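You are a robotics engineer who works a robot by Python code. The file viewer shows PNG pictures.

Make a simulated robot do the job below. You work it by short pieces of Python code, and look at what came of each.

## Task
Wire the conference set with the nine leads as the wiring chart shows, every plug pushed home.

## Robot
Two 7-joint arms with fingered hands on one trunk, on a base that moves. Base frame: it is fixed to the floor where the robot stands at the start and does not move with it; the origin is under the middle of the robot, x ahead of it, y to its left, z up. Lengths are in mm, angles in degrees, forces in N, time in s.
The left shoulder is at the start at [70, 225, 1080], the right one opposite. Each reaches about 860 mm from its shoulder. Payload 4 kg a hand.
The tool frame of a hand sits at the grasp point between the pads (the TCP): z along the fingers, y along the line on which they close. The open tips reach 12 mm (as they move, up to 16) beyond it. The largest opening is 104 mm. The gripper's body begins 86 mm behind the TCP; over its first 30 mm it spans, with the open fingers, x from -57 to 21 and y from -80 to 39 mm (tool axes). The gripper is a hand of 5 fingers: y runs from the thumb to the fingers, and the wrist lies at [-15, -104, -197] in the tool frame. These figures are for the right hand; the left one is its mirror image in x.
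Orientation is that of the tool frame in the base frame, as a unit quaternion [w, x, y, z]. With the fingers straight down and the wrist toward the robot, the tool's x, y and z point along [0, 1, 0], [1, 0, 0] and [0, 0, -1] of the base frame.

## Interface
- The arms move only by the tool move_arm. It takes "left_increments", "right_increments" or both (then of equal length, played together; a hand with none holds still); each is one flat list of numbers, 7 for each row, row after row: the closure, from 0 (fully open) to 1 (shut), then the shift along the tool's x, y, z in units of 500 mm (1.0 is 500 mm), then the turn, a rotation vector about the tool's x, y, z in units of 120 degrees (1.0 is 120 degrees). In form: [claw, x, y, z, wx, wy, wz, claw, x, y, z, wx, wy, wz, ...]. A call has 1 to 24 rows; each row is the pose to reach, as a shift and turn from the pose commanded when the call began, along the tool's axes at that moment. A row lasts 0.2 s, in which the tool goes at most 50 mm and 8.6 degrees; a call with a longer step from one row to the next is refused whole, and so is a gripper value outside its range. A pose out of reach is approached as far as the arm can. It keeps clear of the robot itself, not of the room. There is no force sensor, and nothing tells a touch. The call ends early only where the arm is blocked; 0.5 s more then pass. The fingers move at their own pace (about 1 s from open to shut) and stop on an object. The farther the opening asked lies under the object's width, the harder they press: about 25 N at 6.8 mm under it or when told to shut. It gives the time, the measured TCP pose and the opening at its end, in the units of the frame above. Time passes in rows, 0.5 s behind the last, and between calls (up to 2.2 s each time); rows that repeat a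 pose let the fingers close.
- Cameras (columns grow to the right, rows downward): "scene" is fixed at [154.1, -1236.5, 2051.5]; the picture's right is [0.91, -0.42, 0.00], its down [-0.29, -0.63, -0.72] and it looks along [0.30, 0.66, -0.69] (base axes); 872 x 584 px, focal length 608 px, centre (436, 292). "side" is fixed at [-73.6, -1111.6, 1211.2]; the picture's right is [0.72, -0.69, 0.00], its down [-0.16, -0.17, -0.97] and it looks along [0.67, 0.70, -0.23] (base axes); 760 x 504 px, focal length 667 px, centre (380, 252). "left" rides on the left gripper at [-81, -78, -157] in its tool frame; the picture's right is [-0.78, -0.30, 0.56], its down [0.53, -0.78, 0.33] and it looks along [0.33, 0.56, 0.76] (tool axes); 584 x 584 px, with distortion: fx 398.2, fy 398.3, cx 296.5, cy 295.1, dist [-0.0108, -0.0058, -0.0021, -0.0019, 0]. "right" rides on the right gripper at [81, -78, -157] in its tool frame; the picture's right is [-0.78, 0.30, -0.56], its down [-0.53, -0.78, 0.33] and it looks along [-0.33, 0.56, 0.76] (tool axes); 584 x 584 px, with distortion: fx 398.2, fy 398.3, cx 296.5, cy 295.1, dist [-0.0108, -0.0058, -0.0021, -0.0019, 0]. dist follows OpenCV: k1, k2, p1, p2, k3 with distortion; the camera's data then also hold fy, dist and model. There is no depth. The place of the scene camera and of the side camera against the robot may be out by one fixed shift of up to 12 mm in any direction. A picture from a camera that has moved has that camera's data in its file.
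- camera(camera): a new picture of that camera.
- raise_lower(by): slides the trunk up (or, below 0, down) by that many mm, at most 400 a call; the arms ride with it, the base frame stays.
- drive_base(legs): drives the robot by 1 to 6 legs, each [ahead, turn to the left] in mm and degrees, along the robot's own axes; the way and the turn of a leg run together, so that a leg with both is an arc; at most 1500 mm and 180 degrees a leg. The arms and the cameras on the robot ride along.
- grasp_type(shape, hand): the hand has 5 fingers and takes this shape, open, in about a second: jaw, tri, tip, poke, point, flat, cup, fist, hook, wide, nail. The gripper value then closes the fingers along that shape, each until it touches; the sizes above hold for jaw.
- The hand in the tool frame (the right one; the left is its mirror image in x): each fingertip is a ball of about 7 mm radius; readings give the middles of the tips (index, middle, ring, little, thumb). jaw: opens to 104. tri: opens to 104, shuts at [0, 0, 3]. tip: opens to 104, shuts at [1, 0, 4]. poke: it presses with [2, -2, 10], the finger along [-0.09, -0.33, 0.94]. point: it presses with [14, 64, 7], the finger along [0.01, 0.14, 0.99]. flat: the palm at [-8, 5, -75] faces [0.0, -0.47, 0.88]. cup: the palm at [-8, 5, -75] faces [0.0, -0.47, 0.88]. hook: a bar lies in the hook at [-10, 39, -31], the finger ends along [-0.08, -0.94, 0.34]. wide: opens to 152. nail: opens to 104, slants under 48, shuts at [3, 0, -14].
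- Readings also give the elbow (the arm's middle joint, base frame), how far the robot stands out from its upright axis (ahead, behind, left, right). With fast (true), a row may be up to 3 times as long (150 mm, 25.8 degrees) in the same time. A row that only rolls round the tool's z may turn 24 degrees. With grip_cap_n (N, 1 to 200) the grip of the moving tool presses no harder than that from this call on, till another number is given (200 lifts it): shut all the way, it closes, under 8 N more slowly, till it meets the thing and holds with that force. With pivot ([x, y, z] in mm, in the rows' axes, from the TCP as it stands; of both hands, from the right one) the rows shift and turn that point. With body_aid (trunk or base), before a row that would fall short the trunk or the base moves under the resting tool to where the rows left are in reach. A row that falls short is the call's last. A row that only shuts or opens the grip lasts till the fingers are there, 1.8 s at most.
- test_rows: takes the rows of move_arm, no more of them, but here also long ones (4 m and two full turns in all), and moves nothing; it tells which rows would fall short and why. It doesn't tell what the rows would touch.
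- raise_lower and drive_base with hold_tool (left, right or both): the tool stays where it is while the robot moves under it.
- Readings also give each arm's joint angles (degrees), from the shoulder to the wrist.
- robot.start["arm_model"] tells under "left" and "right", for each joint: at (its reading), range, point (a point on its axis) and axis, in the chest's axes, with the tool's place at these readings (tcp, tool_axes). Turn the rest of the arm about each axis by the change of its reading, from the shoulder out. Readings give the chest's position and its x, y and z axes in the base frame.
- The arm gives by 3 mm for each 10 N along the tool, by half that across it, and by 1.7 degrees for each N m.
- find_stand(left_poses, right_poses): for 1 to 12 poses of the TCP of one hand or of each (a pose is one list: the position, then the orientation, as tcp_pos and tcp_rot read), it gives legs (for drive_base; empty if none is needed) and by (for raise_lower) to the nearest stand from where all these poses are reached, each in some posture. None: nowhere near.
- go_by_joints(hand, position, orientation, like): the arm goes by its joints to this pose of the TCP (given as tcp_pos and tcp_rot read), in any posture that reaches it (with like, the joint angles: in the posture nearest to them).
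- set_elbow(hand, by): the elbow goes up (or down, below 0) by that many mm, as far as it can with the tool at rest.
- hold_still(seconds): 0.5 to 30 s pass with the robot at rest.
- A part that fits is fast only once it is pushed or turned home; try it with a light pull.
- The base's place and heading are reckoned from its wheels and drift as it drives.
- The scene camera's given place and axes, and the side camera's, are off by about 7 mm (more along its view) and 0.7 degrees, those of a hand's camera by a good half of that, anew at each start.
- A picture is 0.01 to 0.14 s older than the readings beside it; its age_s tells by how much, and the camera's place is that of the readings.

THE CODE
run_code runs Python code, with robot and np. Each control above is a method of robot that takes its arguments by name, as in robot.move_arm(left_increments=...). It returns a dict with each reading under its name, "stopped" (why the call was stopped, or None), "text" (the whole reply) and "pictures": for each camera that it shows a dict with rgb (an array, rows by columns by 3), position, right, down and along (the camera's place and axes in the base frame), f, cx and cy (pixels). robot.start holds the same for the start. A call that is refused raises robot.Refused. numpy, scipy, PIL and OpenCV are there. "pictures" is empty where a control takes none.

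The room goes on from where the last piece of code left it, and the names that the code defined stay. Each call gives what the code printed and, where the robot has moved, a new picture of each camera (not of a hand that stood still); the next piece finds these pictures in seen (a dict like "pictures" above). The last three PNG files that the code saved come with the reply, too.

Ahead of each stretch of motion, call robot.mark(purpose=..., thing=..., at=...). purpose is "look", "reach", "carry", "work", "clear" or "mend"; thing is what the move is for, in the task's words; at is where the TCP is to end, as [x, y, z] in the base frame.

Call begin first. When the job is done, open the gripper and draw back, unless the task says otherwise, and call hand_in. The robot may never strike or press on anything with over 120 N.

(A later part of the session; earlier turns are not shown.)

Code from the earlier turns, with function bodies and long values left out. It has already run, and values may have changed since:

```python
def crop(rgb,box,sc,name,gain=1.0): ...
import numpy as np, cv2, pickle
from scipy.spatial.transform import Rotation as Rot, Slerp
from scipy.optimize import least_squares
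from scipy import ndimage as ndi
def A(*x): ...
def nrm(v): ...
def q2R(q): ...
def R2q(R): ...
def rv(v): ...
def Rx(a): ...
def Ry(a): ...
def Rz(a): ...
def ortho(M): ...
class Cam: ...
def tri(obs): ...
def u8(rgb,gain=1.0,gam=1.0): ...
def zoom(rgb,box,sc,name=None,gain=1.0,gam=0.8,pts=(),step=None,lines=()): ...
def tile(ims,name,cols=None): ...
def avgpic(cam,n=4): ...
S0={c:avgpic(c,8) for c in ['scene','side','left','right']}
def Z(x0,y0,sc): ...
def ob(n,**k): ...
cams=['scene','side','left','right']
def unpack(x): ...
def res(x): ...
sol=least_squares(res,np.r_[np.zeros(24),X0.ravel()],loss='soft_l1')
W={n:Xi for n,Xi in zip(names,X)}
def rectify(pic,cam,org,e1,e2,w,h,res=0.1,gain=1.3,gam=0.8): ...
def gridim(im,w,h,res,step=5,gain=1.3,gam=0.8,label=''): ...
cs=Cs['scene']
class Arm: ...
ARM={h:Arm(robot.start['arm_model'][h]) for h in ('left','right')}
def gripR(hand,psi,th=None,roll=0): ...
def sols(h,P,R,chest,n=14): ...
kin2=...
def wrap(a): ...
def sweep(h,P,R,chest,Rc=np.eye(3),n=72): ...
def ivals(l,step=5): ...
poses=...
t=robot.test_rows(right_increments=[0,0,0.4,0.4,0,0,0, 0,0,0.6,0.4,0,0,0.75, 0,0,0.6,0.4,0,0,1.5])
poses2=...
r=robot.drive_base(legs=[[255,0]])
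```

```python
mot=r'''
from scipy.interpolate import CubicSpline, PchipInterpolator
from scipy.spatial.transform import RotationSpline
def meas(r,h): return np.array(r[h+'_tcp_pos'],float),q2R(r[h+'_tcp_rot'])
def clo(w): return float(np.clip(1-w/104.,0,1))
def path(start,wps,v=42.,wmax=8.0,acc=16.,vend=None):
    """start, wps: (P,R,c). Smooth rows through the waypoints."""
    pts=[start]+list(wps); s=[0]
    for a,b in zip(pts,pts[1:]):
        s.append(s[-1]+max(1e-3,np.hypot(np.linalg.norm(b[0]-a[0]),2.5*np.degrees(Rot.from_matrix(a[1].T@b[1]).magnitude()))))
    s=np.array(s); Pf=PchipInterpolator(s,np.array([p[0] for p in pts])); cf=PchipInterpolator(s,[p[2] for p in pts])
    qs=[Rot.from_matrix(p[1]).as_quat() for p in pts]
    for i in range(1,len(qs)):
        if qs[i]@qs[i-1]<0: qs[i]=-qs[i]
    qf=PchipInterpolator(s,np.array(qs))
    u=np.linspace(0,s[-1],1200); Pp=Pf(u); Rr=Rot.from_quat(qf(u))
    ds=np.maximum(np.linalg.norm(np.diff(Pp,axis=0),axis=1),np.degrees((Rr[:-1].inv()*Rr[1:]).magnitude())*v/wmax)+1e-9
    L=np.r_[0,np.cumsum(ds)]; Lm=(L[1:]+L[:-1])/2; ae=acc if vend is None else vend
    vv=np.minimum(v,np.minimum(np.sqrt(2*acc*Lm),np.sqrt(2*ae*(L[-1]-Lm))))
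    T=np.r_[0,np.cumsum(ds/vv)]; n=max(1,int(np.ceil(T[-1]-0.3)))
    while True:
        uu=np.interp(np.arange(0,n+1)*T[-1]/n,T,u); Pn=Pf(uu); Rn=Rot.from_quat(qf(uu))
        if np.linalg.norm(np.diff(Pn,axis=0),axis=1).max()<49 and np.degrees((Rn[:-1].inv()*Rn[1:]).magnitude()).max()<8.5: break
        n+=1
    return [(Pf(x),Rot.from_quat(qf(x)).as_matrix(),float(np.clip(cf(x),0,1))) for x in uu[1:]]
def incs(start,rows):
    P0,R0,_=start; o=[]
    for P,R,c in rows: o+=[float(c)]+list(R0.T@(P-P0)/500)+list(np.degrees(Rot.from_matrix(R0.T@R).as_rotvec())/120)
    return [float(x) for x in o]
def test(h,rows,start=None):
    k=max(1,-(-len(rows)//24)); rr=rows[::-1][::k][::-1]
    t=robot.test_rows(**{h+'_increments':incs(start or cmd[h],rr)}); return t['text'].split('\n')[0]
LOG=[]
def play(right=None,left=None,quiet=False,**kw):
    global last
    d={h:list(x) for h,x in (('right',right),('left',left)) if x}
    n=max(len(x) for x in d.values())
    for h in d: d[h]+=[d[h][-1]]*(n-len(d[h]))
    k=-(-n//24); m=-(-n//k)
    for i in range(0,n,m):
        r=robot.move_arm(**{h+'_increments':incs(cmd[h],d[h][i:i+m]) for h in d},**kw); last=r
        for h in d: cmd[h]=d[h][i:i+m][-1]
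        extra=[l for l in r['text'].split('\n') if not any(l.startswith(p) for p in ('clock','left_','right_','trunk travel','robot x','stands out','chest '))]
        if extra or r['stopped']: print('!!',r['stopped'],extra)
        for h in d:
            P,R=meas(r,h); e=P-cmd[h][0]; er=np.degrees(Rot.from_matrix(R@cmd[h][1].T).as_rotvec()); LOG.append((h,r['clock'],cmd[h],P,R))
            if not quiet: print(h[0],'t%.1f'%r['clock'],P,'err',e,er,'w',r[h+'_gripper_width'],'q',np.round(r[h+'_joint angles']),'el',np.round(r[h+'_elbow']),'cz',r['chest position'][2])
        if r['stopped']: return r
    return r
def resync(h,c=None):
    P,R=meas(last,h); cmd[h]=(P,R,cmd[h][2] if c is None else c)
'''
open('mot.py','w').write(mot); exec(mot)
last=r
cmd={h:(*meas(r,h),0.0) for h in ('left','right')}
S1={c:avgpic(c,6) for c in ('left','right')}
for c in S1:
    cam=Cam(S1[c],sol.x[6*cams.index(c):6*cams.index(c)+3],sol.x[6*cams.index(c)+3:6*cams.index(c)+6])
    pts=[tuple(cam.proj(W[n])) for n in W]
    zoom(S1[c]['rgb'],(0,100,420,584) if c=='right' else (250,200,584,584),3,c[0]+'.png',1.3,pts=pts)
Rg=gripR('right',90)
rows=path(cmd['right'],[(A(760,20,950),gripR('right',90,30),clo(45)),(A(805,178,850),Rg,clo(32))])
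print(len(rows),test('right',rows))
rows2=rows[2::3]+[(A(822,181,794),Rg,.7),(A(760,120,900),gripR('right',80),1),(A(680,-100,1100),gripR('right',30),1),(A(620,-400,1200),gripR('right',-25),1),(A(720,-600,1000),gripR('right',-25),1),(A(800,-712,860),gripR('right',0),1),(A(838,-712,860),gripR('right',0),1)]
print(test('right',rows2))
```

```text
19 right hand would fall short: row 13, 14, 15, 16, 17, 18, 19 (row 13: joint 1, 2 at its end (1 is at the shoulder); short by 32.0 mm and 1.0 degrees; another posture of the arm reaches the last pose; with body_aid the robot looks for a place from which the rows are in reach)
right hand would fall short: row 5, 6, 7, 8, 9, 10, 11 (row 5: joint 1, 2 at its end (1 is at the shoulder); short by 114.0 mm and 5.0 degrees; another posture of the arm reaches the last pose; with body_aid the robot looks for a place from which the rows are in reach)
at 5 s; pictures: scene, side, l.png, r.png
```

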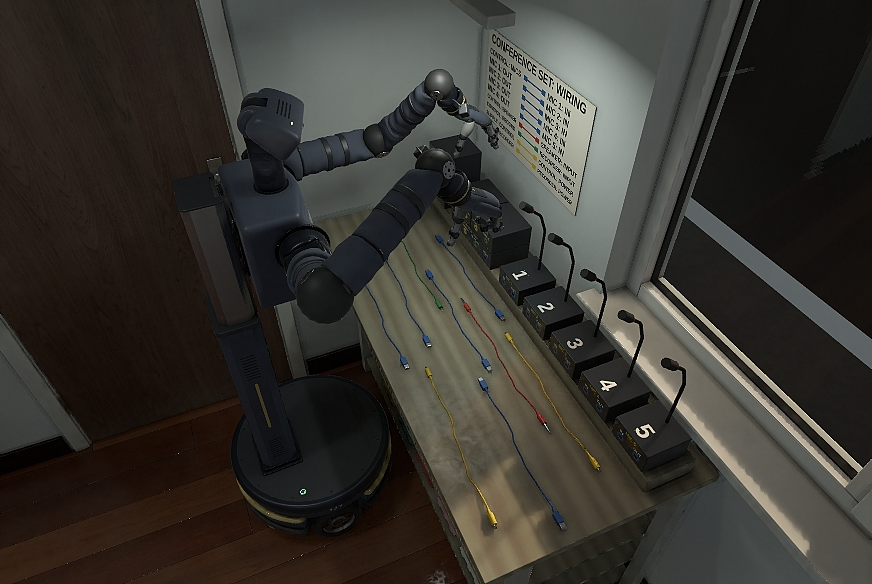

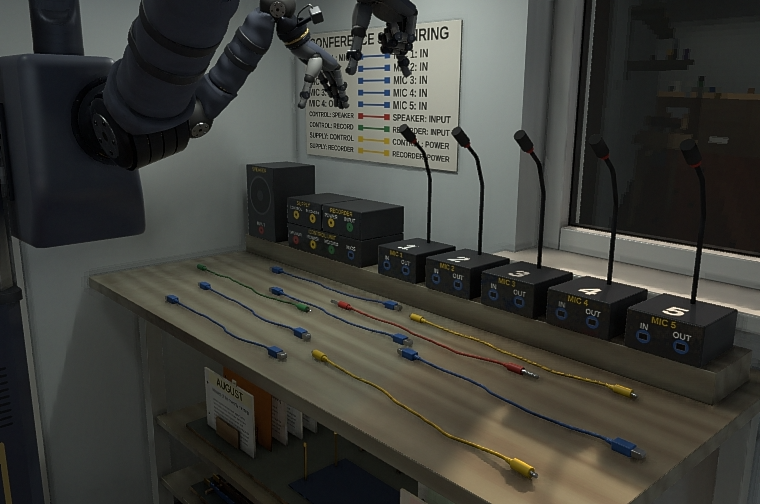

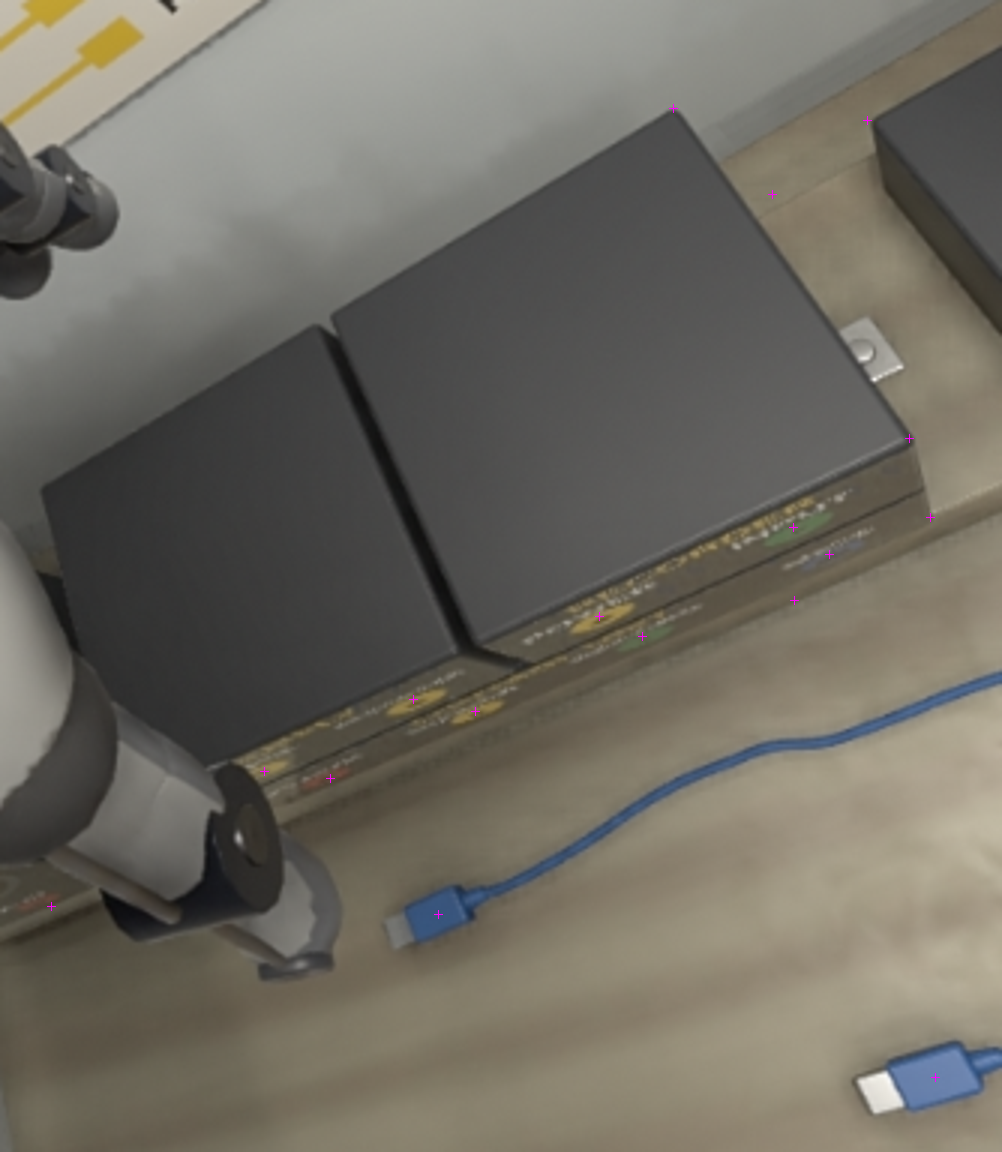

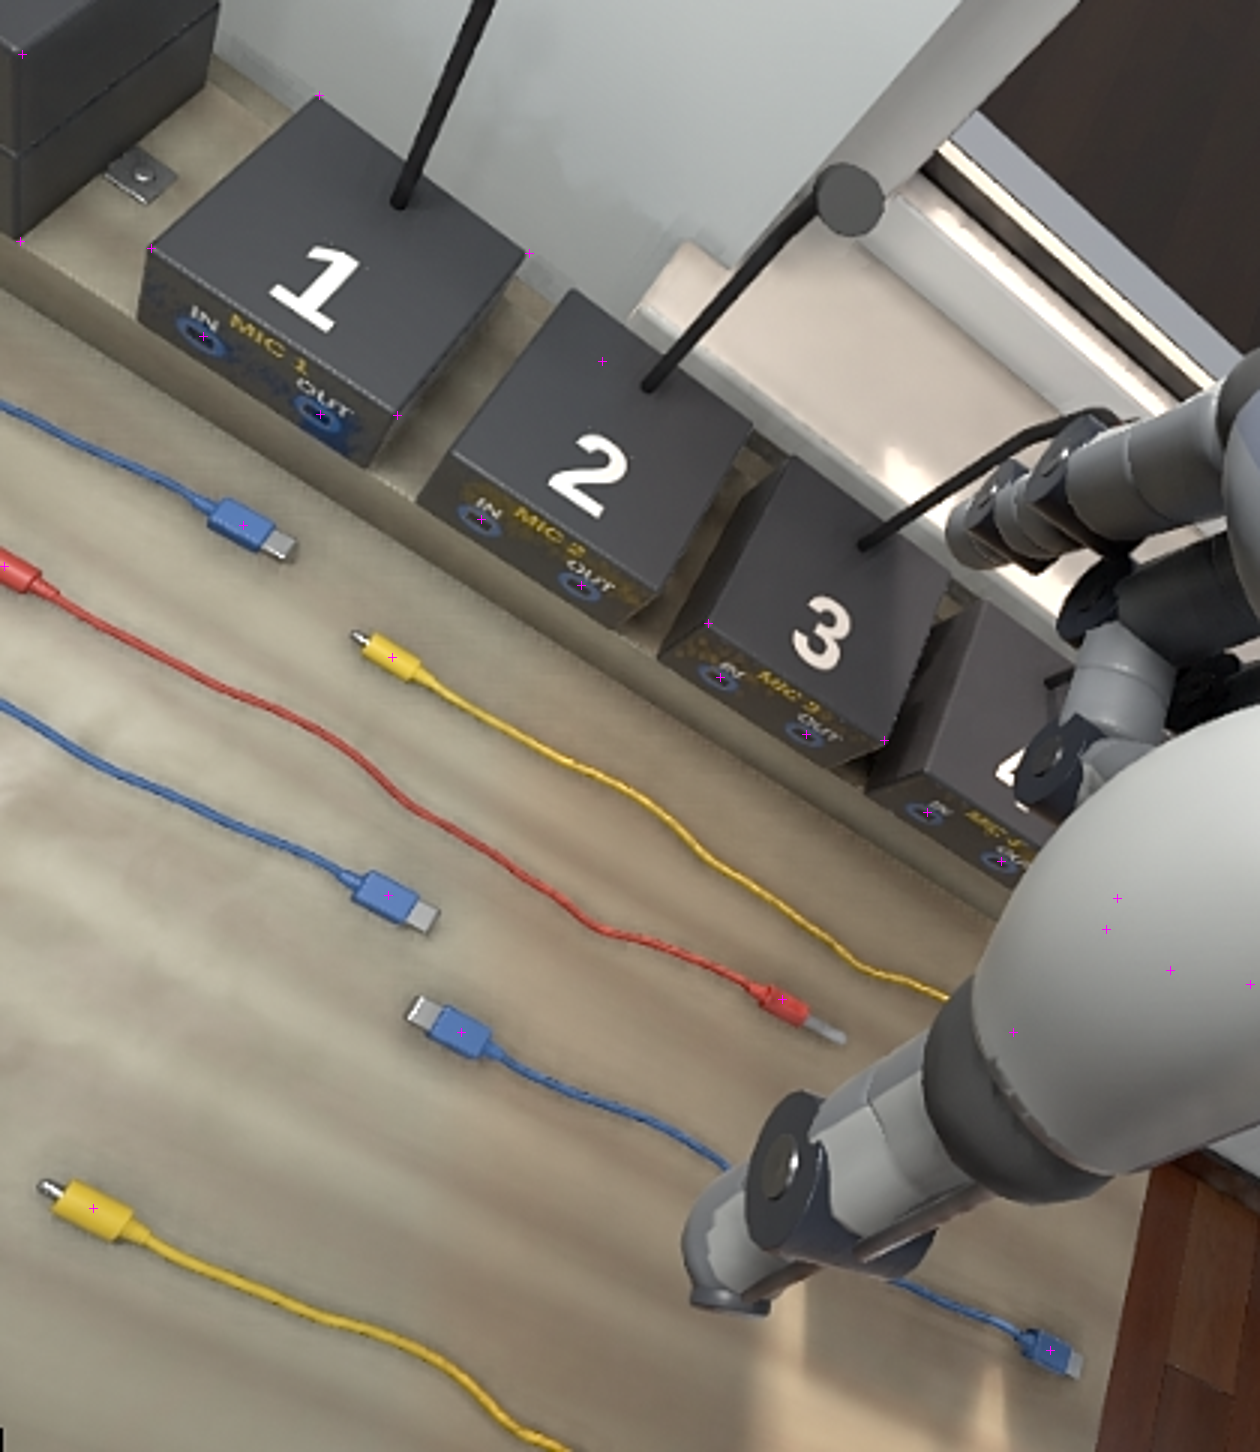

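```python
chest=np.array(last['chest position'])
Pg=A(785,160,880)
S=[s for s in sweep('right',Pg,Rg,chest) if s[1][5]<0 and s[0] in (40,60,80,100) and s[1][2]<60]
for s_ in S: print(s_[0],np.round(s_[1]),np.round(s_[2]))
q0=np.array(last['right_joint angles']); q1=[s for s in S if s[0]==60][0][1]
for t in np.linspace(0,1,11):
    p,R_,pts,_=ARM['right'].fk(q0+(q1-q0)*t,True); print('%.1f'%t,np.round(p+chest),'idx',np.round(p+chest+R_@A(0,65,10)),'cam',np.round(p+chest+R_@A(81,-78,-157)),'el',np.round(pts[3]+chest),'wr',np.round(pts[5]+chest))
```

```text
40.0 [ 42.   6. -59.  98.  17. -67.  81.] [ 559. -240.  923.]
60.0 [ 56.  11. -75.  98.  23. -61.  98.] [ 603. -271.  981.]
80.0 [ 71.  13. -92.  98.  27. -55. 114.] [ 637. -280. 1052.]
100.0 [  85.   11. -108.   98.   29.  -48.  132.] [ 656. -266. 1127.]
0.0 [ 660. -347. 1238.] idx [ 725. -347. 1228.] cam [ 582. -267. 1395.] el [ 293. -499. 1341.] wr [ 556. -363. 1435.]
0.1 [ 688. -394. 1197.] idx [ 753. -403. 1188.] cam [ 618. -327. 1364.] el [ 303. -530. 1283.] wr [ 575. -423. 1388.]
0.2 [ 718. -418. 1140.] idx [ 781. -434. 1128.] cam [ 656. -368. 1315.] el [ 323. -549. 1223.] wr [ 602. -460. 1326.]
0.3 [ 751. -416. 1074.] idx [ 812. -436. 1059.] cam [ 697. -383. 1256.] el [ 351. -554. 1164.] wr [ 635. -471. 1257.]
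0.4 [ 783. -386. 1008.] idx [ 842. -407.  989.] cam [ 737. -368. 1195.] el [ 386. -546. 1109.] wr [ 670. -452. 1190.]
0.5 [ 812. -329.  950.] idx [ 871. -349.  928.] cam [ 772. -324. 1139.] el [ 426. -524. 1061.] wr [ 705. -406. 1130.]
0.6 [ 835. -250.  905.] idx [ 893. -268.  881.] cam [ 797. -254. 1094.] el [ 468. -491. 1022.] wr [ 732. -338. 1083.]
0.7 [ 846. -155.  875.] idx [ 906. -169.  852.] cam [ 807. -165. 1064.] el [ 510. -446.  995.] wr [ 746. -252. 1050.]
0.8 [844. -51. 863.] idx [905. -59. 842.] cam [ 797.  -66. 1050.] el [ 548. -393.  979.] wr [ 744. -158. 1032.]
0.9 [824.  56. 865.] idx [888.  54. 850.] cam [ 763.   34. 1048.] el [ 580. -334.  975.] wr [ 722.  -62. 1026.]
1.0 [785. 160. 880.] idx [850. 166. 872.] cam [ 707.  127. 1054.] el [ 603. -271.  981.] wr [ 681.   27. 1026.]
at 5 s; pictures: none, as the robot has not moved
```

```python
hov=(A(805,178,850),Rg,clo(32))
for nm,w in [('down first',[(A(680,-330,950),gripR('right',90,25),.3),(A(750,-50,880),Rg,.6),hov]),
             ('fwd first',[(A(780,-330,1020),gripR('right',90,25),.3),(A(790,-50,900),Rg,.6),hov]),
             ('fwd2',[(A(790,-250,1050),gripR('right',70,38),.3),(A(790,0,900),Rg,.6),hov])]:
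    print(nm,test('right',path(cmd['right'],w)))
for Pg in (A(720,0,960),A(730,60,950),A(700,-100,980)):
  S=[s for s in sweep('right',Pg,Rg,chest) if s[1][5]<0 and s[0] in (80,) and s[1][2]<60]
  q1=S[0][1]; print(Pg,np.round(q1))
  for t in np.linspace(0,1,6):
    p,R_,pts,_=ARM['right'].fk(q0+(q1-q0)*t,True); print('  %.1f'%t,np.round(p+chest),'idx',np.round(p+chest+R_@A(0,65,10)),'cam',np.round(p+chest+R_@A(81,-78,-157)),'el',np.round(pts[3]+chest),'wr',np.round(pts[5]+chest))
```

```text
down first every row is in reach
fwd first right hand would fall short: row 14, 15, 16, 17, 18, 19, 20, 21, 22 (row 14: joint 2, 5 at its end (1 is at the shoulder); short by 8.0 mm and 0.0 degrees; another posture of the arm reaches the last pose; with body_aid the robot looks for a place from which the rows are in reach)
fwd2 right hand would fall short: row 15, 16, 17, 18, 19, 20, 21 (row 15: joint 1, 2 at its end (1 is at the shoulder); short by 35.0 mm and 1.0 degrees; another posture of the arm reaches the last pose; with body_aid the robot looks for a place from which the rows are in reach)
[720.   0. 960.] [ 71.  44. -81. 130.  37. -61. 107.]
  0.0 [ 660. -347. 1238.] idx [ 725. -347. 1228.] cam [ 582. -267. 1395.] el [ 293. -499. 1341.] wr [ 556. -363. 1435.]
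  0.2 [ 689. -394. 1153.] idx [ 752. -408. 1142.] cam [ 627. -332. 1325.] el [ 302. -540. 1254.] wr [ 577. -425. 1344.]
  0.4 [ 726. -363. 1063.] idx [ 788. -382. 1048.] cam [ 673. -327. 1245.] el [ 344. -554. 1172.] wr [ 612. -416. 1248.]
  0.6 [ 759. -267.  999.] idx [ 821. -282.  982.] cam [ 703. -255. 1183.] el [ 412. -540. 1110.] wr [ 644. -344. 1174.]
  0.8 [ 762. -133.  969.] idx [ 826. -140.  955.] cam [ 697. -143. 1150.] el [ 492. -500. 1079.] wr [ 649. -238. 1131.]
  1.0 [720.   0. 960.] idx [785.   6. 952.] cam [ 642.  -33. 1134.] el [ 568. -439. 1082.] wr [ 616. -133. 1106.]
[730.  60. 950.] [ 73.  32. -85. 124.  33. -64. 112.]
  0.0 [ 660. -347. 1238.] idx [ 725. -347. 1228.] cam [ 582. -267. 1395.] el [ 293. -499. 1341.] wr [ 556. -363. 1435.]
  0.2 [ 695. -398. 1147.] idx [ 758. -413. 1136.] cam [ 636. -342. 1322.] el [ 308. -544. 1242.] wr [ 583. -434. 1337.]
  0.4 [ 742. -358. 1049.] idx [ 802. -378. 1032.] cam [ 693. -333. 1234.] el [ 362. -553. 1151.] wr [ 630. -419. 1233.]
  0.6 [ 781. -242.  983.] idx [ 841. -258.  963.] cam [ 733. -240. 1170.] el [ 443. -526. 1087.] wr [ 671. -327. 1158.]
  0.8 [782. -87. 957.] idx [845. -95. 940.] cam [ 723. -103. 1140.] el [ 532. -466. 1063.] wr [ 673. -195. 1120.]
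  1.0 [730.  60. 950.] idx [795.  66. 942.] cam [ 652.   27. 1124.] el [ 608. -383. 1079.] wr [ 626.  -73. 1096.]
[ 700. -100.  980.] [ 60.  65. -65. 138.  51. -54.  91.]
  0.0 [ 660. -347. 1238.] idx [ 725. -347. 1228.] cam [ 582. -267. 1395.] el [ 293. -499. 1341.] wr [ 556. -363. 1435.]
  0.2 [ 681. -383. 1166.] idx [ 745. -394. 1156.] cam [ 613. -314. 1333.] el [ 295. -532. 1277.] wr [ 568. -408. 1358.]
  0.4 [ 703. -367. 1091.] idx [ 767. -382. 1080.] cam [ 640. -317. 1266.] el [ 317. -551. 1212.] wr [ 587. -410. 1277.]
  0.6 [ 723. -305. 1031.] idx [ 787. -317. 1019.] cam [ 656. -278. 1210.] el [ 357. -554. 1156.] wr [ 604. -372. 1208.]
  0.8 [ 726. -209.  994.] idx [ 791. -214.  984.] cam [ 653. -210. 1173.] el [ 410. -542. 1114.] wr [ 610. -307. 1158.]
  1.0 [ 700. -100.  980.] idx [765. -94. 972.] cam [ 622. -133. 1154.] el [ 470. -515. 1091.] wr [ 596. -233. 1126.]
at 5 s; pictures: scene, side
```

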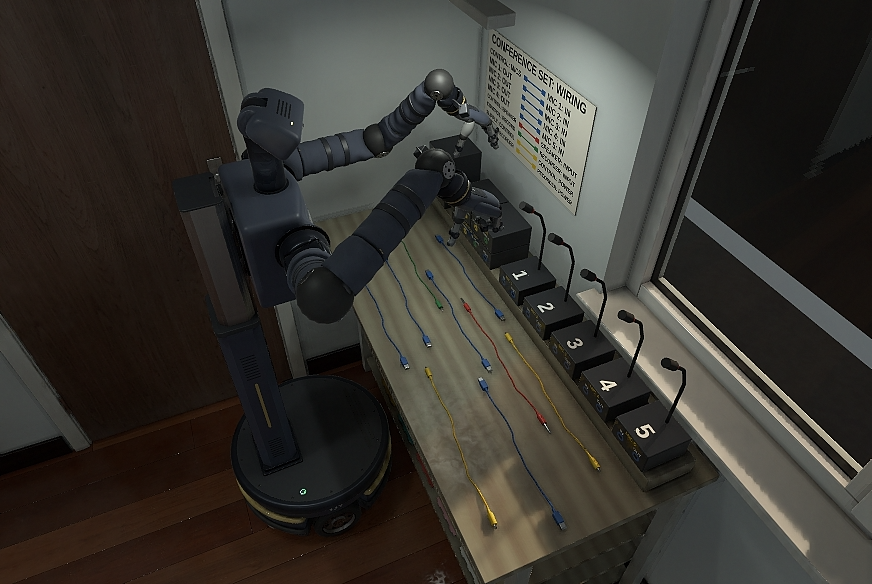

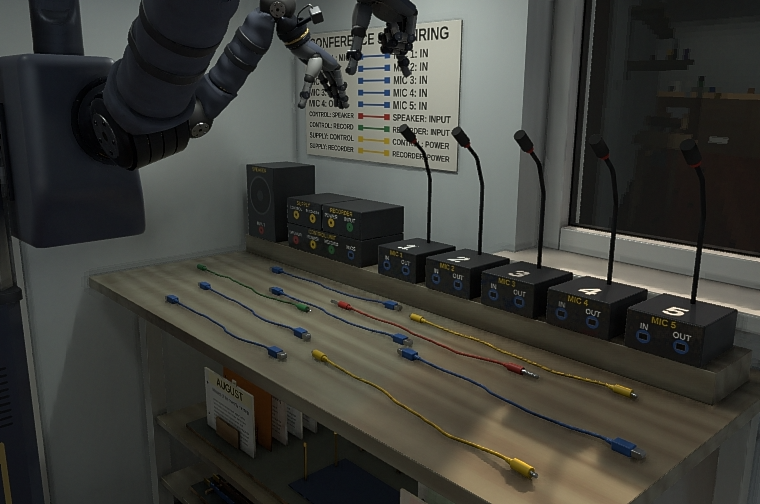

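```python
rows=path(cmd['right'],[(A(680,-330,950),gripR('right',90,25),.3),(A(750,-50,880),Rg,.6),hov],v=46)
print(len(rows),test('right',rows))
robot.mark(purpose='reach',thing='blue lead, first plug',at=[822,181,794])
r=play(right=rows); print(r['right_fingertips'])
PIC={}
def snap(name,c='right',n=6):
    p=avgpic(c,n); p['h']=c; p['r']={k:v for k,v in last.items() if k!='pictures'}; p['cmd']=cmd.get(c); PIC[name]=p; return p
p=snap('h1')
HE={c:sol.x[6*cams.index(c):6*cams.index(c)+6].copy() for c in cams}
def camof(p,c=None): c=c or p['h']; return Cam(p,HE[c][:3],HE[c][3:])
cam=camof(p); zoom(p['rgb'],(0,0,584,584),2.4,'a.png',1.3,pts=[tuple(cam.proj(W[n])) for n in W if (W[n]-cam.C)@cam.R[:,2]>50])
```

```text
21 every row is in reach
!! None ["right joints allow a turn about the tool's z of: [50.0, -140.0]"]
r t9.3 [805.4 178.8 851.9] err [0.4 0.8 1.9] [-0.21 -0.05  0.15] w 30.8 q [ 46.   4. -64.  88.  18. -60.  84.] el [ 571. -227.  935.] cz 1159.0
[[1.6, 22.9, 3.6], [-8.8, -3.6, -47.0], [-25.2, -7.2, -55.3], [-35.5, -8.0, -62.0], [0.0, -24.3, 3.3]]
at 9 s; pictures: scene, right, side, a.png
```

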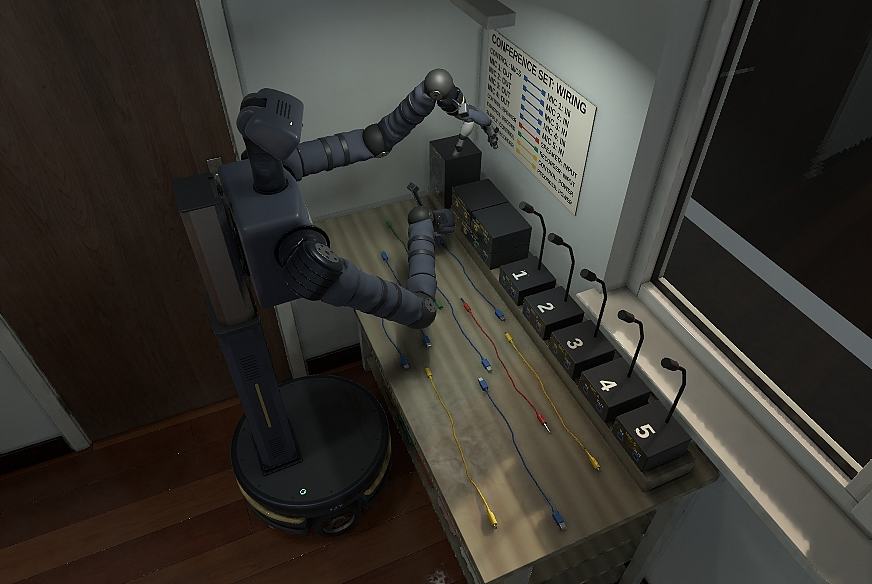

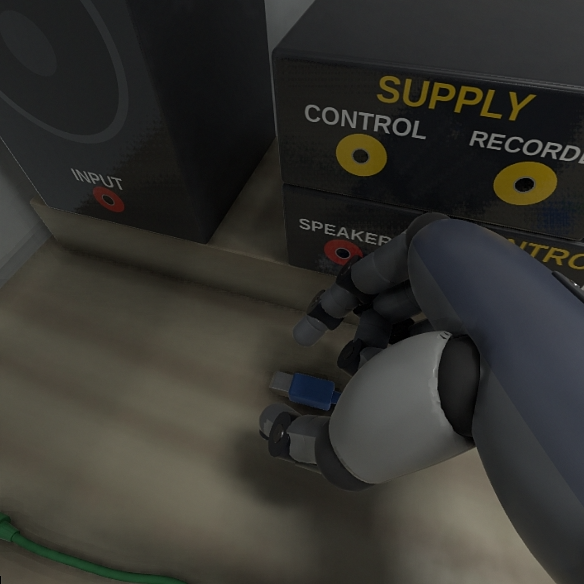

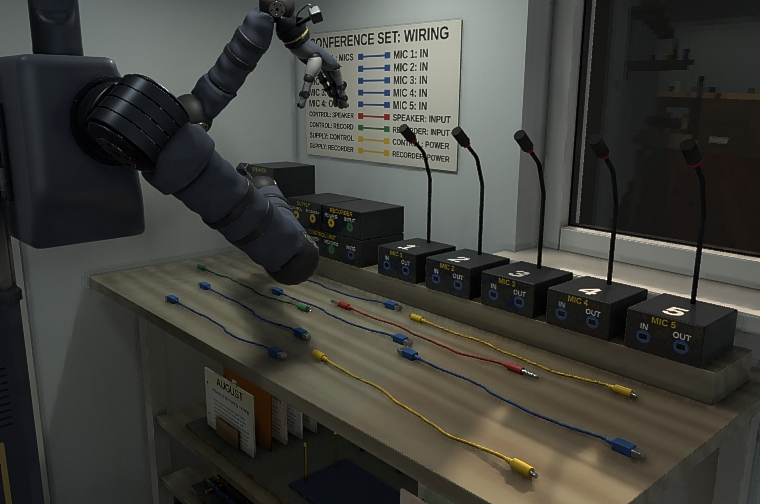

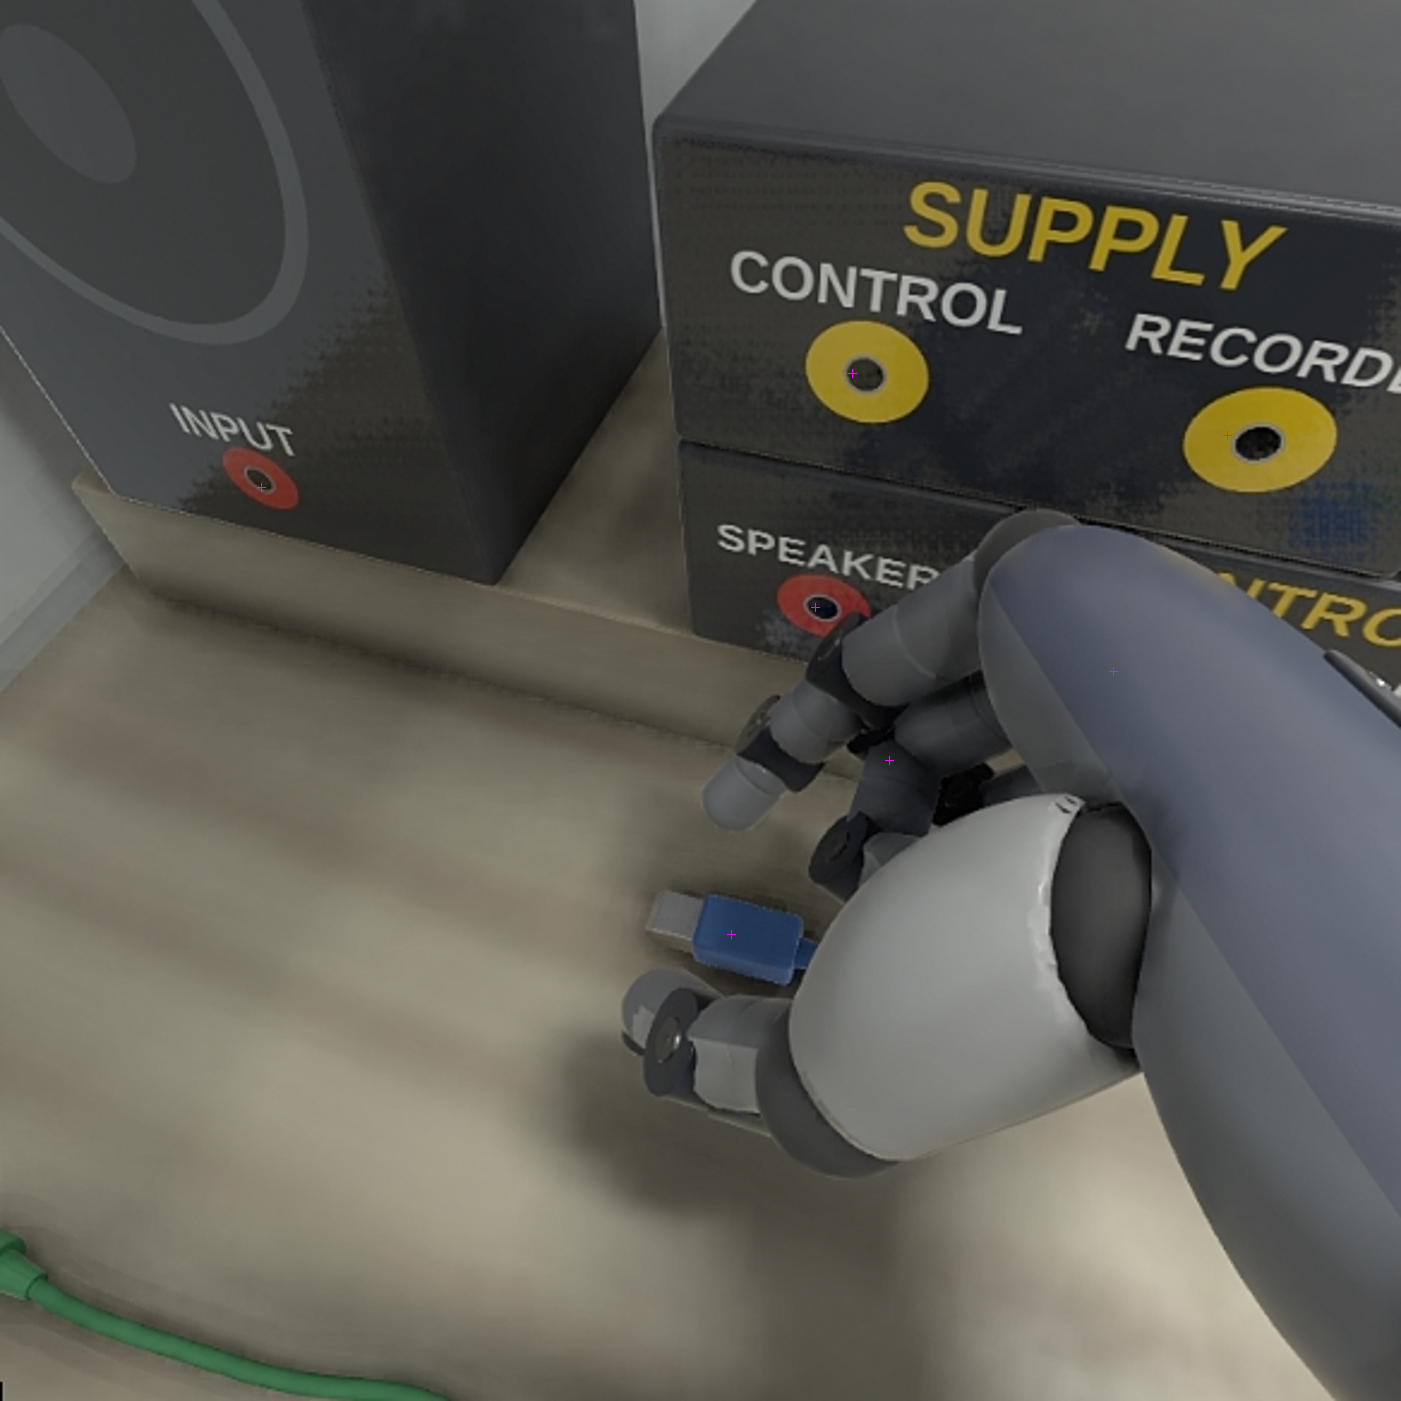

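```python
vis=r'''
def samp(rgb,uv):
    uv=np.asarray(uv); sh=uv.shape[:-1]; u=uv.reshape(-1,2)
    return np.stack([ndi.map_coordinates(rgb[...,k],[u[:,1],u[:,0]],order=1,mode='nearest') for k in range(3)],-1).reshape(*sh,3)
COL={'SPK':'r','CSPK':'r','SUPC':'y','SUPR':'y','RECP':'y','CP':'y','RECI':'g','CREC':'g'}
def chroma(c,k):
    r,g,b=c[...,0],c[...,1],c[...,2]
    return {'r':r-g,'y':(r+g)/2-b,'g':g-(r+b)/2,'b':b-r}[k]
def faceaxes():
    a=np.radians(G['yaw']); return A(np.cos(a),np.sin(a),0),A(np.sin(a),-np.cos(a),0),A(0,0,1)
def ringfit(p,cam,n,search=5.,RR=11.0):
    """centre of a socket's coloured ring: returns pixel, quality"""
    rgb=p['rgb']; k=COL.get(n,'b'); d,e1,e2=faceaxes(); X=W[n].copy(); H,Wd=rgb.shape[:2]
    if (X-cam.C)@cam.R[:,2]<40: return None
    uv=cam.proj(X)
    if not(4<uv[0]<Wd-4 and 4<uv[1]<H-4): return None
    if np.hypot(*(((X-cam.C)@cam.R)[:2]/((X-cam.C)@cam.R)[2]))>1.1: return None
    th=np.radians(np.arange(0,360,5)); dirs=np.cos(th)[:,None]*e1+np.sin(th)[:,None]*e2
    vd=nrm(X-cam.C); graz=abs(vd@d); mmpx=np.linalg.norm(X-cam.C)/cam.f
    if search>0:
        a=nrm(np.cross(vd,e2)); b=np.cross(vd,a); g=np.arange(-search,search+.01,max(0.4,mmpx/2)); off=g[:,None,None]*a+g[None,:,None]*b
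        ins=chroma(samp(rgb,cam.proj(X+off[:,:,None]+dirs[::2]*(RR-1.8))),k); out=chroma(samp(rgb,cam.proj(X+off[:,:,None]+dirs[::2]*(RR+2.2))),k)
        sc=np.sqrt(np.clip(ins-out,0,None)).mean(-1); i,j=np.unravel_index(sc.argmax(),sc.shape)
        r_=nrm(X+off[i,j]-cam.C); X=cam.C+r_*((W[n]-cam.C)@d)/(r_@d)
    for it in range(3):
        pe=cam.proj(X+dirs*RR); t=np.roll(pe,-1,0)-np.roll(pe,1,0); nn=np.stack([t[:,1],-t[:,0]],1); nn/=np.linalg.norm(nn,axis=1,keepdims=True)
        nn*=np.sign(((pe-cam.proj(X))*nn).sum(1))[:,None]
        pxmm=np.abs(((cam.proj(X+dirs*(RR+1))-pe)*nn).sum(1)); hw=np.clip(pxmm*2.5,1.3,3.)
        s=np.linspace(-1,1,21); prof=chroma(samp(rgb,pe[:,None]+nn[:,None]*(s[None]*hw[:,None])[...,None]),k)
        hi=prof[:,:3].mean(1); lo=prof[:,-3:].mean(1); con=hi-lo
        f=np.clip((prof-lo[:,None])/np.maximum(con,1e-3)[:,None],-.2,1.2); e=(np.trapezoid(f,s,axis=1)-1)*hw
        ok=(con>max(4,0.45*np.percentile(con,80)))&(pe[:,0]>3)&(pe[:,0]<Wd-4)&(pe[:,1]>3)&(pe[:,1]<H-4)
        if ok.sum()<30: return None
        J=np.stack([((cam.proj(X+dirs*RR+v)-pe)*nn).sum(1) for v in (e1,e2)]+[pxmm],1)
        so=least_squares(lambda x:np.r_[(J@x-e)[ok]/0.2,x[2]/0.25],np.zeros(3),loss='cauchy'); X=X+e1*so.x[0]+e2*so.x[1]
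    rs=(J@so.x-e); good=ok&(np.abs(rs)<0.5)
    return dict(uv=cam.proj(X),X=X,n=int(good.sum()),rms=float(np.sqrt(np.mean(rs[good]**2))) if good.any() else 9,dr=so.x[2],graz=graz,mmpx=mmpx)
SOCK=['SPK','CSPK','SUPC','CP','SUPR','CREC','RECP','CMIC','RECI','M1I','M1O','M2I','M2O','M3I','M3O','M4I','M4O','M5I','M5O']
def rings(p,cam,search=5.,skip=(),verbose=True):
    o={}
    for n in SOCK:
        if n in skip: continue
        f=ringfit(p,cam,n,search)
        if f and f['n']>=40 and f['graz']>0.17:
            o[n]=f
            if verbose: print('  ',n,f['uv'],'d',f['uv']-cam.proj(W[n]),'n',f['n'],'rms %.2f dr %.2f graz %.2f'%(f['rms'],f['dr'],f['graz']))
    return o
'''
open('vis.py','w').write(vis); exec(vis)
G={'yaw':-1.52}
for c in cams: S0[c]['h']=c; PIC['s0'+c]=S0[c]
for c in S1: S1[c]['h']=c; PIC['s1'+c]=S1[c]
for k in ['s0left','s0right','s0side','s1right','s1left','h1']:
    print(k); PIC[k]['rings']=rings(PIC[k],camof(PIC[k]),search=6 if k=='h1' else 2)
p=PIC['h1']; zoom(p['rgb'],(240,290,360,460),8,'a.png',1.8,step=10)
```

```text
s0left
   SPK [190.65 328.55] d [-2.44 -0.04] n 62 rms 0.13 dr -0.28 graz 0.53
   CP [303.61 249.73] d [ 0.05 -0.07] n 72 rms 0.04 dr -0.09 graz 0.62
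   SUPR [276.31 228.72] d [0.01 0.03] n 72 rms 0.07 dr -0.07 graz 0.68
   CREC [346.11 220.12] d [0.14 0.04] n 72 rms 0.03 dr -0.11 graz 0.64
   RECP [321.78 194.97] d [0.01 0.03] n 72 rms 0.06 dr -0.12 graz 0.70
   CMIC [392.57 187.78] d [0.08 0.02] n 69 rms 0.09 dr 0.23 graz 0.65
   RECI [369.02 159.98] d [0.29 0.01] n 72 rms 0.07 dr -0.12 graz 0.71
   M1I [480.91 126.02] d [0.22 0.4 ] n 69 rms 0.10 dr 0.10 graz 0.64
   M1O [528.44  92.75] d [0.04 0.4 ] n 70 rms 0.13 dr 0.12 graz 0.62
s0right
   CMIC [107.1   15.68] d [ 0.06 -0.04] n 72 rms 0.13 dr 0.18 graz 0.72
   M1I [176.81  74.64] d [-0.12  0.38] n 72 rms 0.09 dr 0.19 graz 0.75
   M1O [207.56 100.71] d [-0.14  0.19] n 72 rms 0.09 dr 0.19 graz 0.76
   M2I [250.5  137.21] d [-0.18  0.54] n 72 rms 0.09 dr 0.24 graz 0.77
   M2O [277.18 160.01] d [-0.19  0.34] n 72 rms 0.07 dr 0.29 graz 0.76
   M3I [314.8  192.01] d [-0.24  0.21] n 72 rms 0.07 dr 0.28 graz 0.75
   M3O [338.22 212.08] d [-0.3   0.08] n 72 rms 0.12 dr 0.35 graz 0.74
s0side
   SPK [260.9  229.68] d [0.08 0.14] n 72 rms 0.08 dr -0.06 graz 0.52
   CSPK [295.45 239.3 ] d [0.1  0.12] n 72 rms 0.09 dr -0.05 graz 0.56
   SUPC [295.84 214.28] d [0.12 0.1 ] n 72 rms 0.09 dr -0.09 graz 0.56
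   CP [312.58 244.09] d [0.18 0.05] n 72 rms 0.08 dr -0.13 graz 0.58
   SUPR [312.13 218.05] d [0.12 0.01] n 72 rms 0.08 dr -0.05 graz 0.58
   CREC [330.95 249.21] d [ 0.09 -0.02] n 72 rms 0.07 dr -0.17 graz 0.60
   RECP [330.64 222.36] d [0.11 0.03] n 72 rms 0.10 dr -0.08 graz 0.60
   CMIC [350.45 254.56] d [ 0.08 -0.18] n 60 rms 0.18 dr 0.13 graz 0.62
   RECI [349.21 226.7 ] d [ 0.07 -0.01] n 72 rms 0.07 dr -0.18 graz 0.63
   M1I [386.5  264.66] d [0.42 0.38] n 59 rms 0.15 dr 0.18 graz 0.66
   M1O [405.04 269.77] d [0.13 0.11] n 58 rms 0.19 dr 0.13 graz 0.68
   M2I [435.3  278.29] d [-0.03  0.27] n 64 rms 0.21 dr 0.17 graz 0.71
   M2O [457.58 284.32] d [0.46 0.03] n 61 rms 0.15 dr 0.08 graz 0.73
   M3I [493.   294.18] d [0.43 0.05] n 61 rms 0.14 dr 0.08 graz 0.76
   M3O [518.67 301.37] d [ 0.26 -0.13] n 61 rms 0.14 dr 0.10 graz 0.78
   M4I [560.79 313.1 ] d [-0.08  0.01] n 72 rms 0.17 dr 0.18 graz 0.81
   M4O [591.64 321.71] d [-0.02 -0.18] n 72 rms 0.16 dr 0.22 graz 0.83
   M5I [642.63 335.89] d [ 0.09 -0.02] n 72 rms 0.17 dr 0.19 graz 0.86
   M5O [680.23 346.38] d [-0.08 -0.12] n 72 rms 0.19 dr 0.25 graz 0.87
s1right
   M1I [ 66.44 211.84] d [-0.8   0.09] n 70 rms 0.10 dr 0.16 graz 0.46
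   M1O [105.34 237.54] d [-0.86 -0.06] n 55 rms 0.05 dr 0.25 graz 0.46
   M2I [159.21 273.23] d [-0.91  0.61] n 64 rms 0.13 dr 0.21 graz 0.47
   M2O [192.56 295.11] d [-0.74  0.38] n 67 rms 0.15 dr 0.22 graz 0.46
   M3I [238.85 325.41] d [-0.78  0.04] n 56 rms 0.13 dr 0.22 graz 0.45
   M3O [267.56 344.41] d [-0.79  0.05] n 67 rms 0.19 dr 0.26 graz 0.44
   M4I [307.67 370.73] d [-0.95  0.3 ] n 64 rms 0.18 dr 0.21 graz 0.42
   M4O [332.48 387.02] d [-0.79  0.48] n 57 rms 0.15 dr 0.23 graz 0.40
s1left
   SUPR [388.25 433.74] d [0.91 0.91] n 72 rms 0.12 dr 0.25 graz 0.19
   CREC [464.72 412.32] d [0.99 0.69] n 67 rms 0.12 dr 0.21 graz 0.17
   RECP [450.39 405.75] d [1.19 0.72] n 72 rms 0.11 dr 0.15 graz 0.20
   CMIC [526.73 384.43] d [0.72 0.26] n 70 rms 0.19 dr 0.28 graz 0.17
   RECI [515.5  376.12] d [1.33 0.94] n 71 rms 0.11 dr 0.14 graz 0.20
h1
   SPK [108.21 199.29] d [-0.29 -3.17] n 72 rms 0.25 dr -0.53 graz 0.51
   CSPK [341.66 252.16] d [ 2.29 -0.35] n 47 rms 0.18 dr -0.57 graz 0.66
at 9 s; pictures: a.png
```

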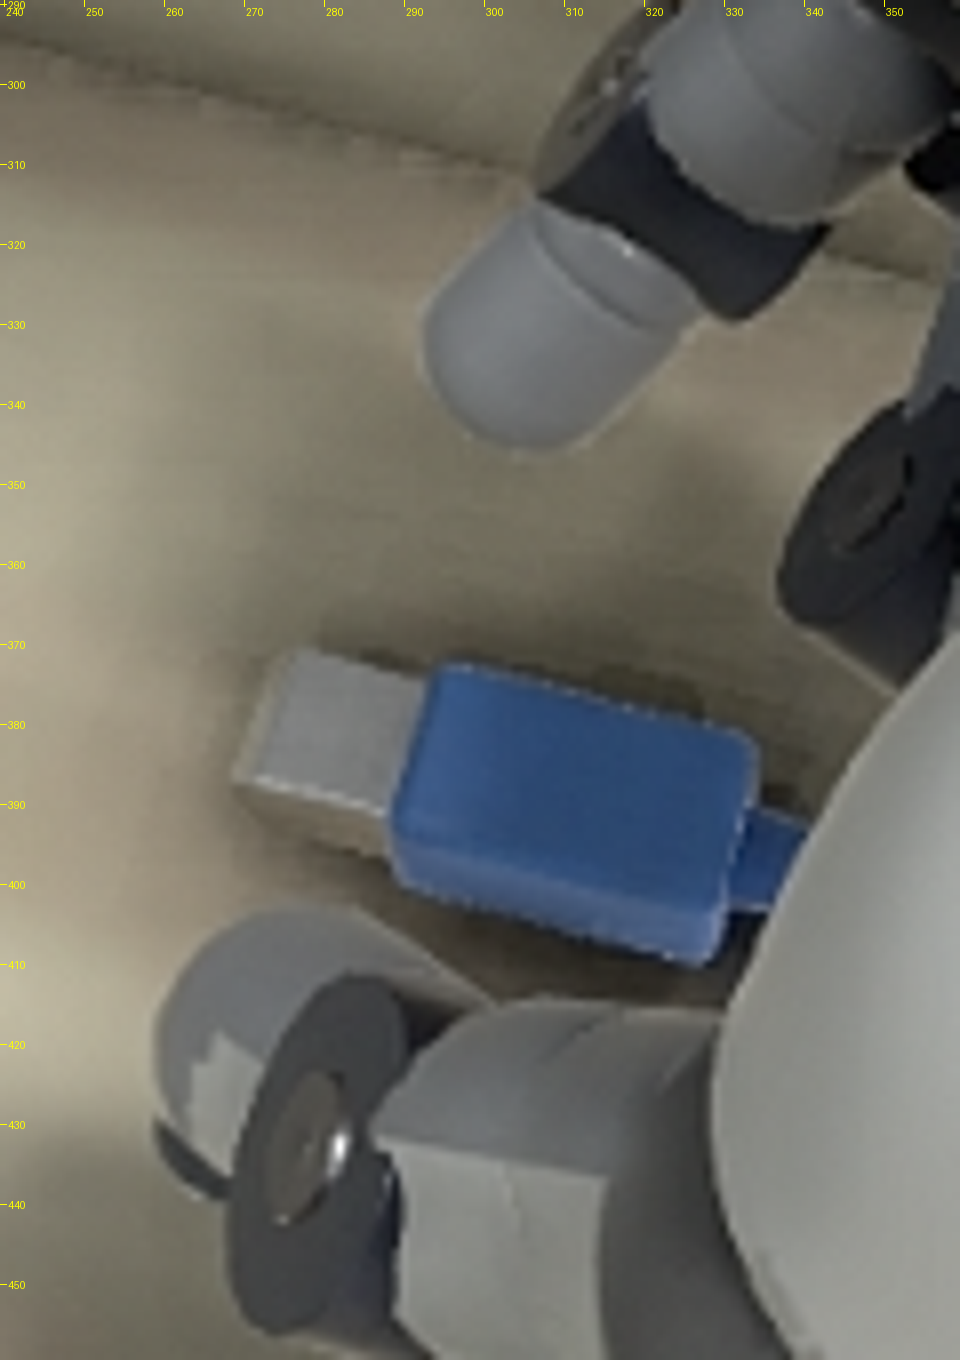

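```python
vis=vis.replace("x[2]/0.25]","x[2]/1.0]").replace("X=X+e1*so.x[0]+e2*so.x[1]\n","X=X+e1*so.x[0]+e2*so.x[1]; RR0=RR; RR=float(np.clip(RR+so.x[2],10,11.6))\n").replace("dr=so.x[2]","dr=RR0+so.x[2]").replace("RR=11.0","RR=10.8").replace("range(3):\n        pe","range(4):\n        pe")
open('vis.py','w').write(vis); exec(vis)
for k in ['s0left','s0right','s0side','s1right','s1left','h1']:
    print(k); PIC[k]['rings']=rings(PIC[k],camof(PIC[k]),search=8 if k=='h1' else 2,verbose=k in('h1','s0left'))
zoom(PIC['h1']['rgb'],(320,120,584,230),5,'a.png',1.5,step=10)
```

```text
s0left
   SPK [190.41 328.57] d [-2.68 -0.02] n 62 rms 0.14 dr 10.25 graz 0.53
   CP [303.61 249.73] d [ 0.04 -0.07] n 72 rms 0.04 dr 10.74 graz 0.62
   SUPR [276.33 228.72] d [0.03 0.03] n 72 rms 0.07 dr 10.81 graz 0.68
   CREC [346.12 220.12] d [0.15 0.04] n 72 rms 0.04 dr 10.69 graz 0.64
   RECP [321.8  194.97] d [0.03 0.02] n 72 rms 0.07 dr 10.72 graz 0.70
   CMIC [392.57 187.79] d [0.08 0.04] n 72 rms 0.07 dr 11.35 graz 0.65
   RECI [368.99 159.94] d [ 0.25 -0.02] n 72 rms 0.08 dr 10.73 graz 0.71
   M1I [480.9  126.01] d [0.21 0.39] n 69 rms 0.09 dr 11.13 graz 0.64
   M1O [528.45  92.76] d [0.04 0.41] n 70 rms 0.13 dr 11.14 graz 0.62
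s0right
s0side
s1right
s1left
h1
   SPK [108.16 199.25] d [-0.35 -3.21] n 69 rms 0.25 dr 10.24 graz 0.51
   CSPK [341.59 252.15] d [ 2.22 -0.36] n 47 rms 0.21 dr 10.24 graz 0.66
at 9 s; pictures: a.png
```

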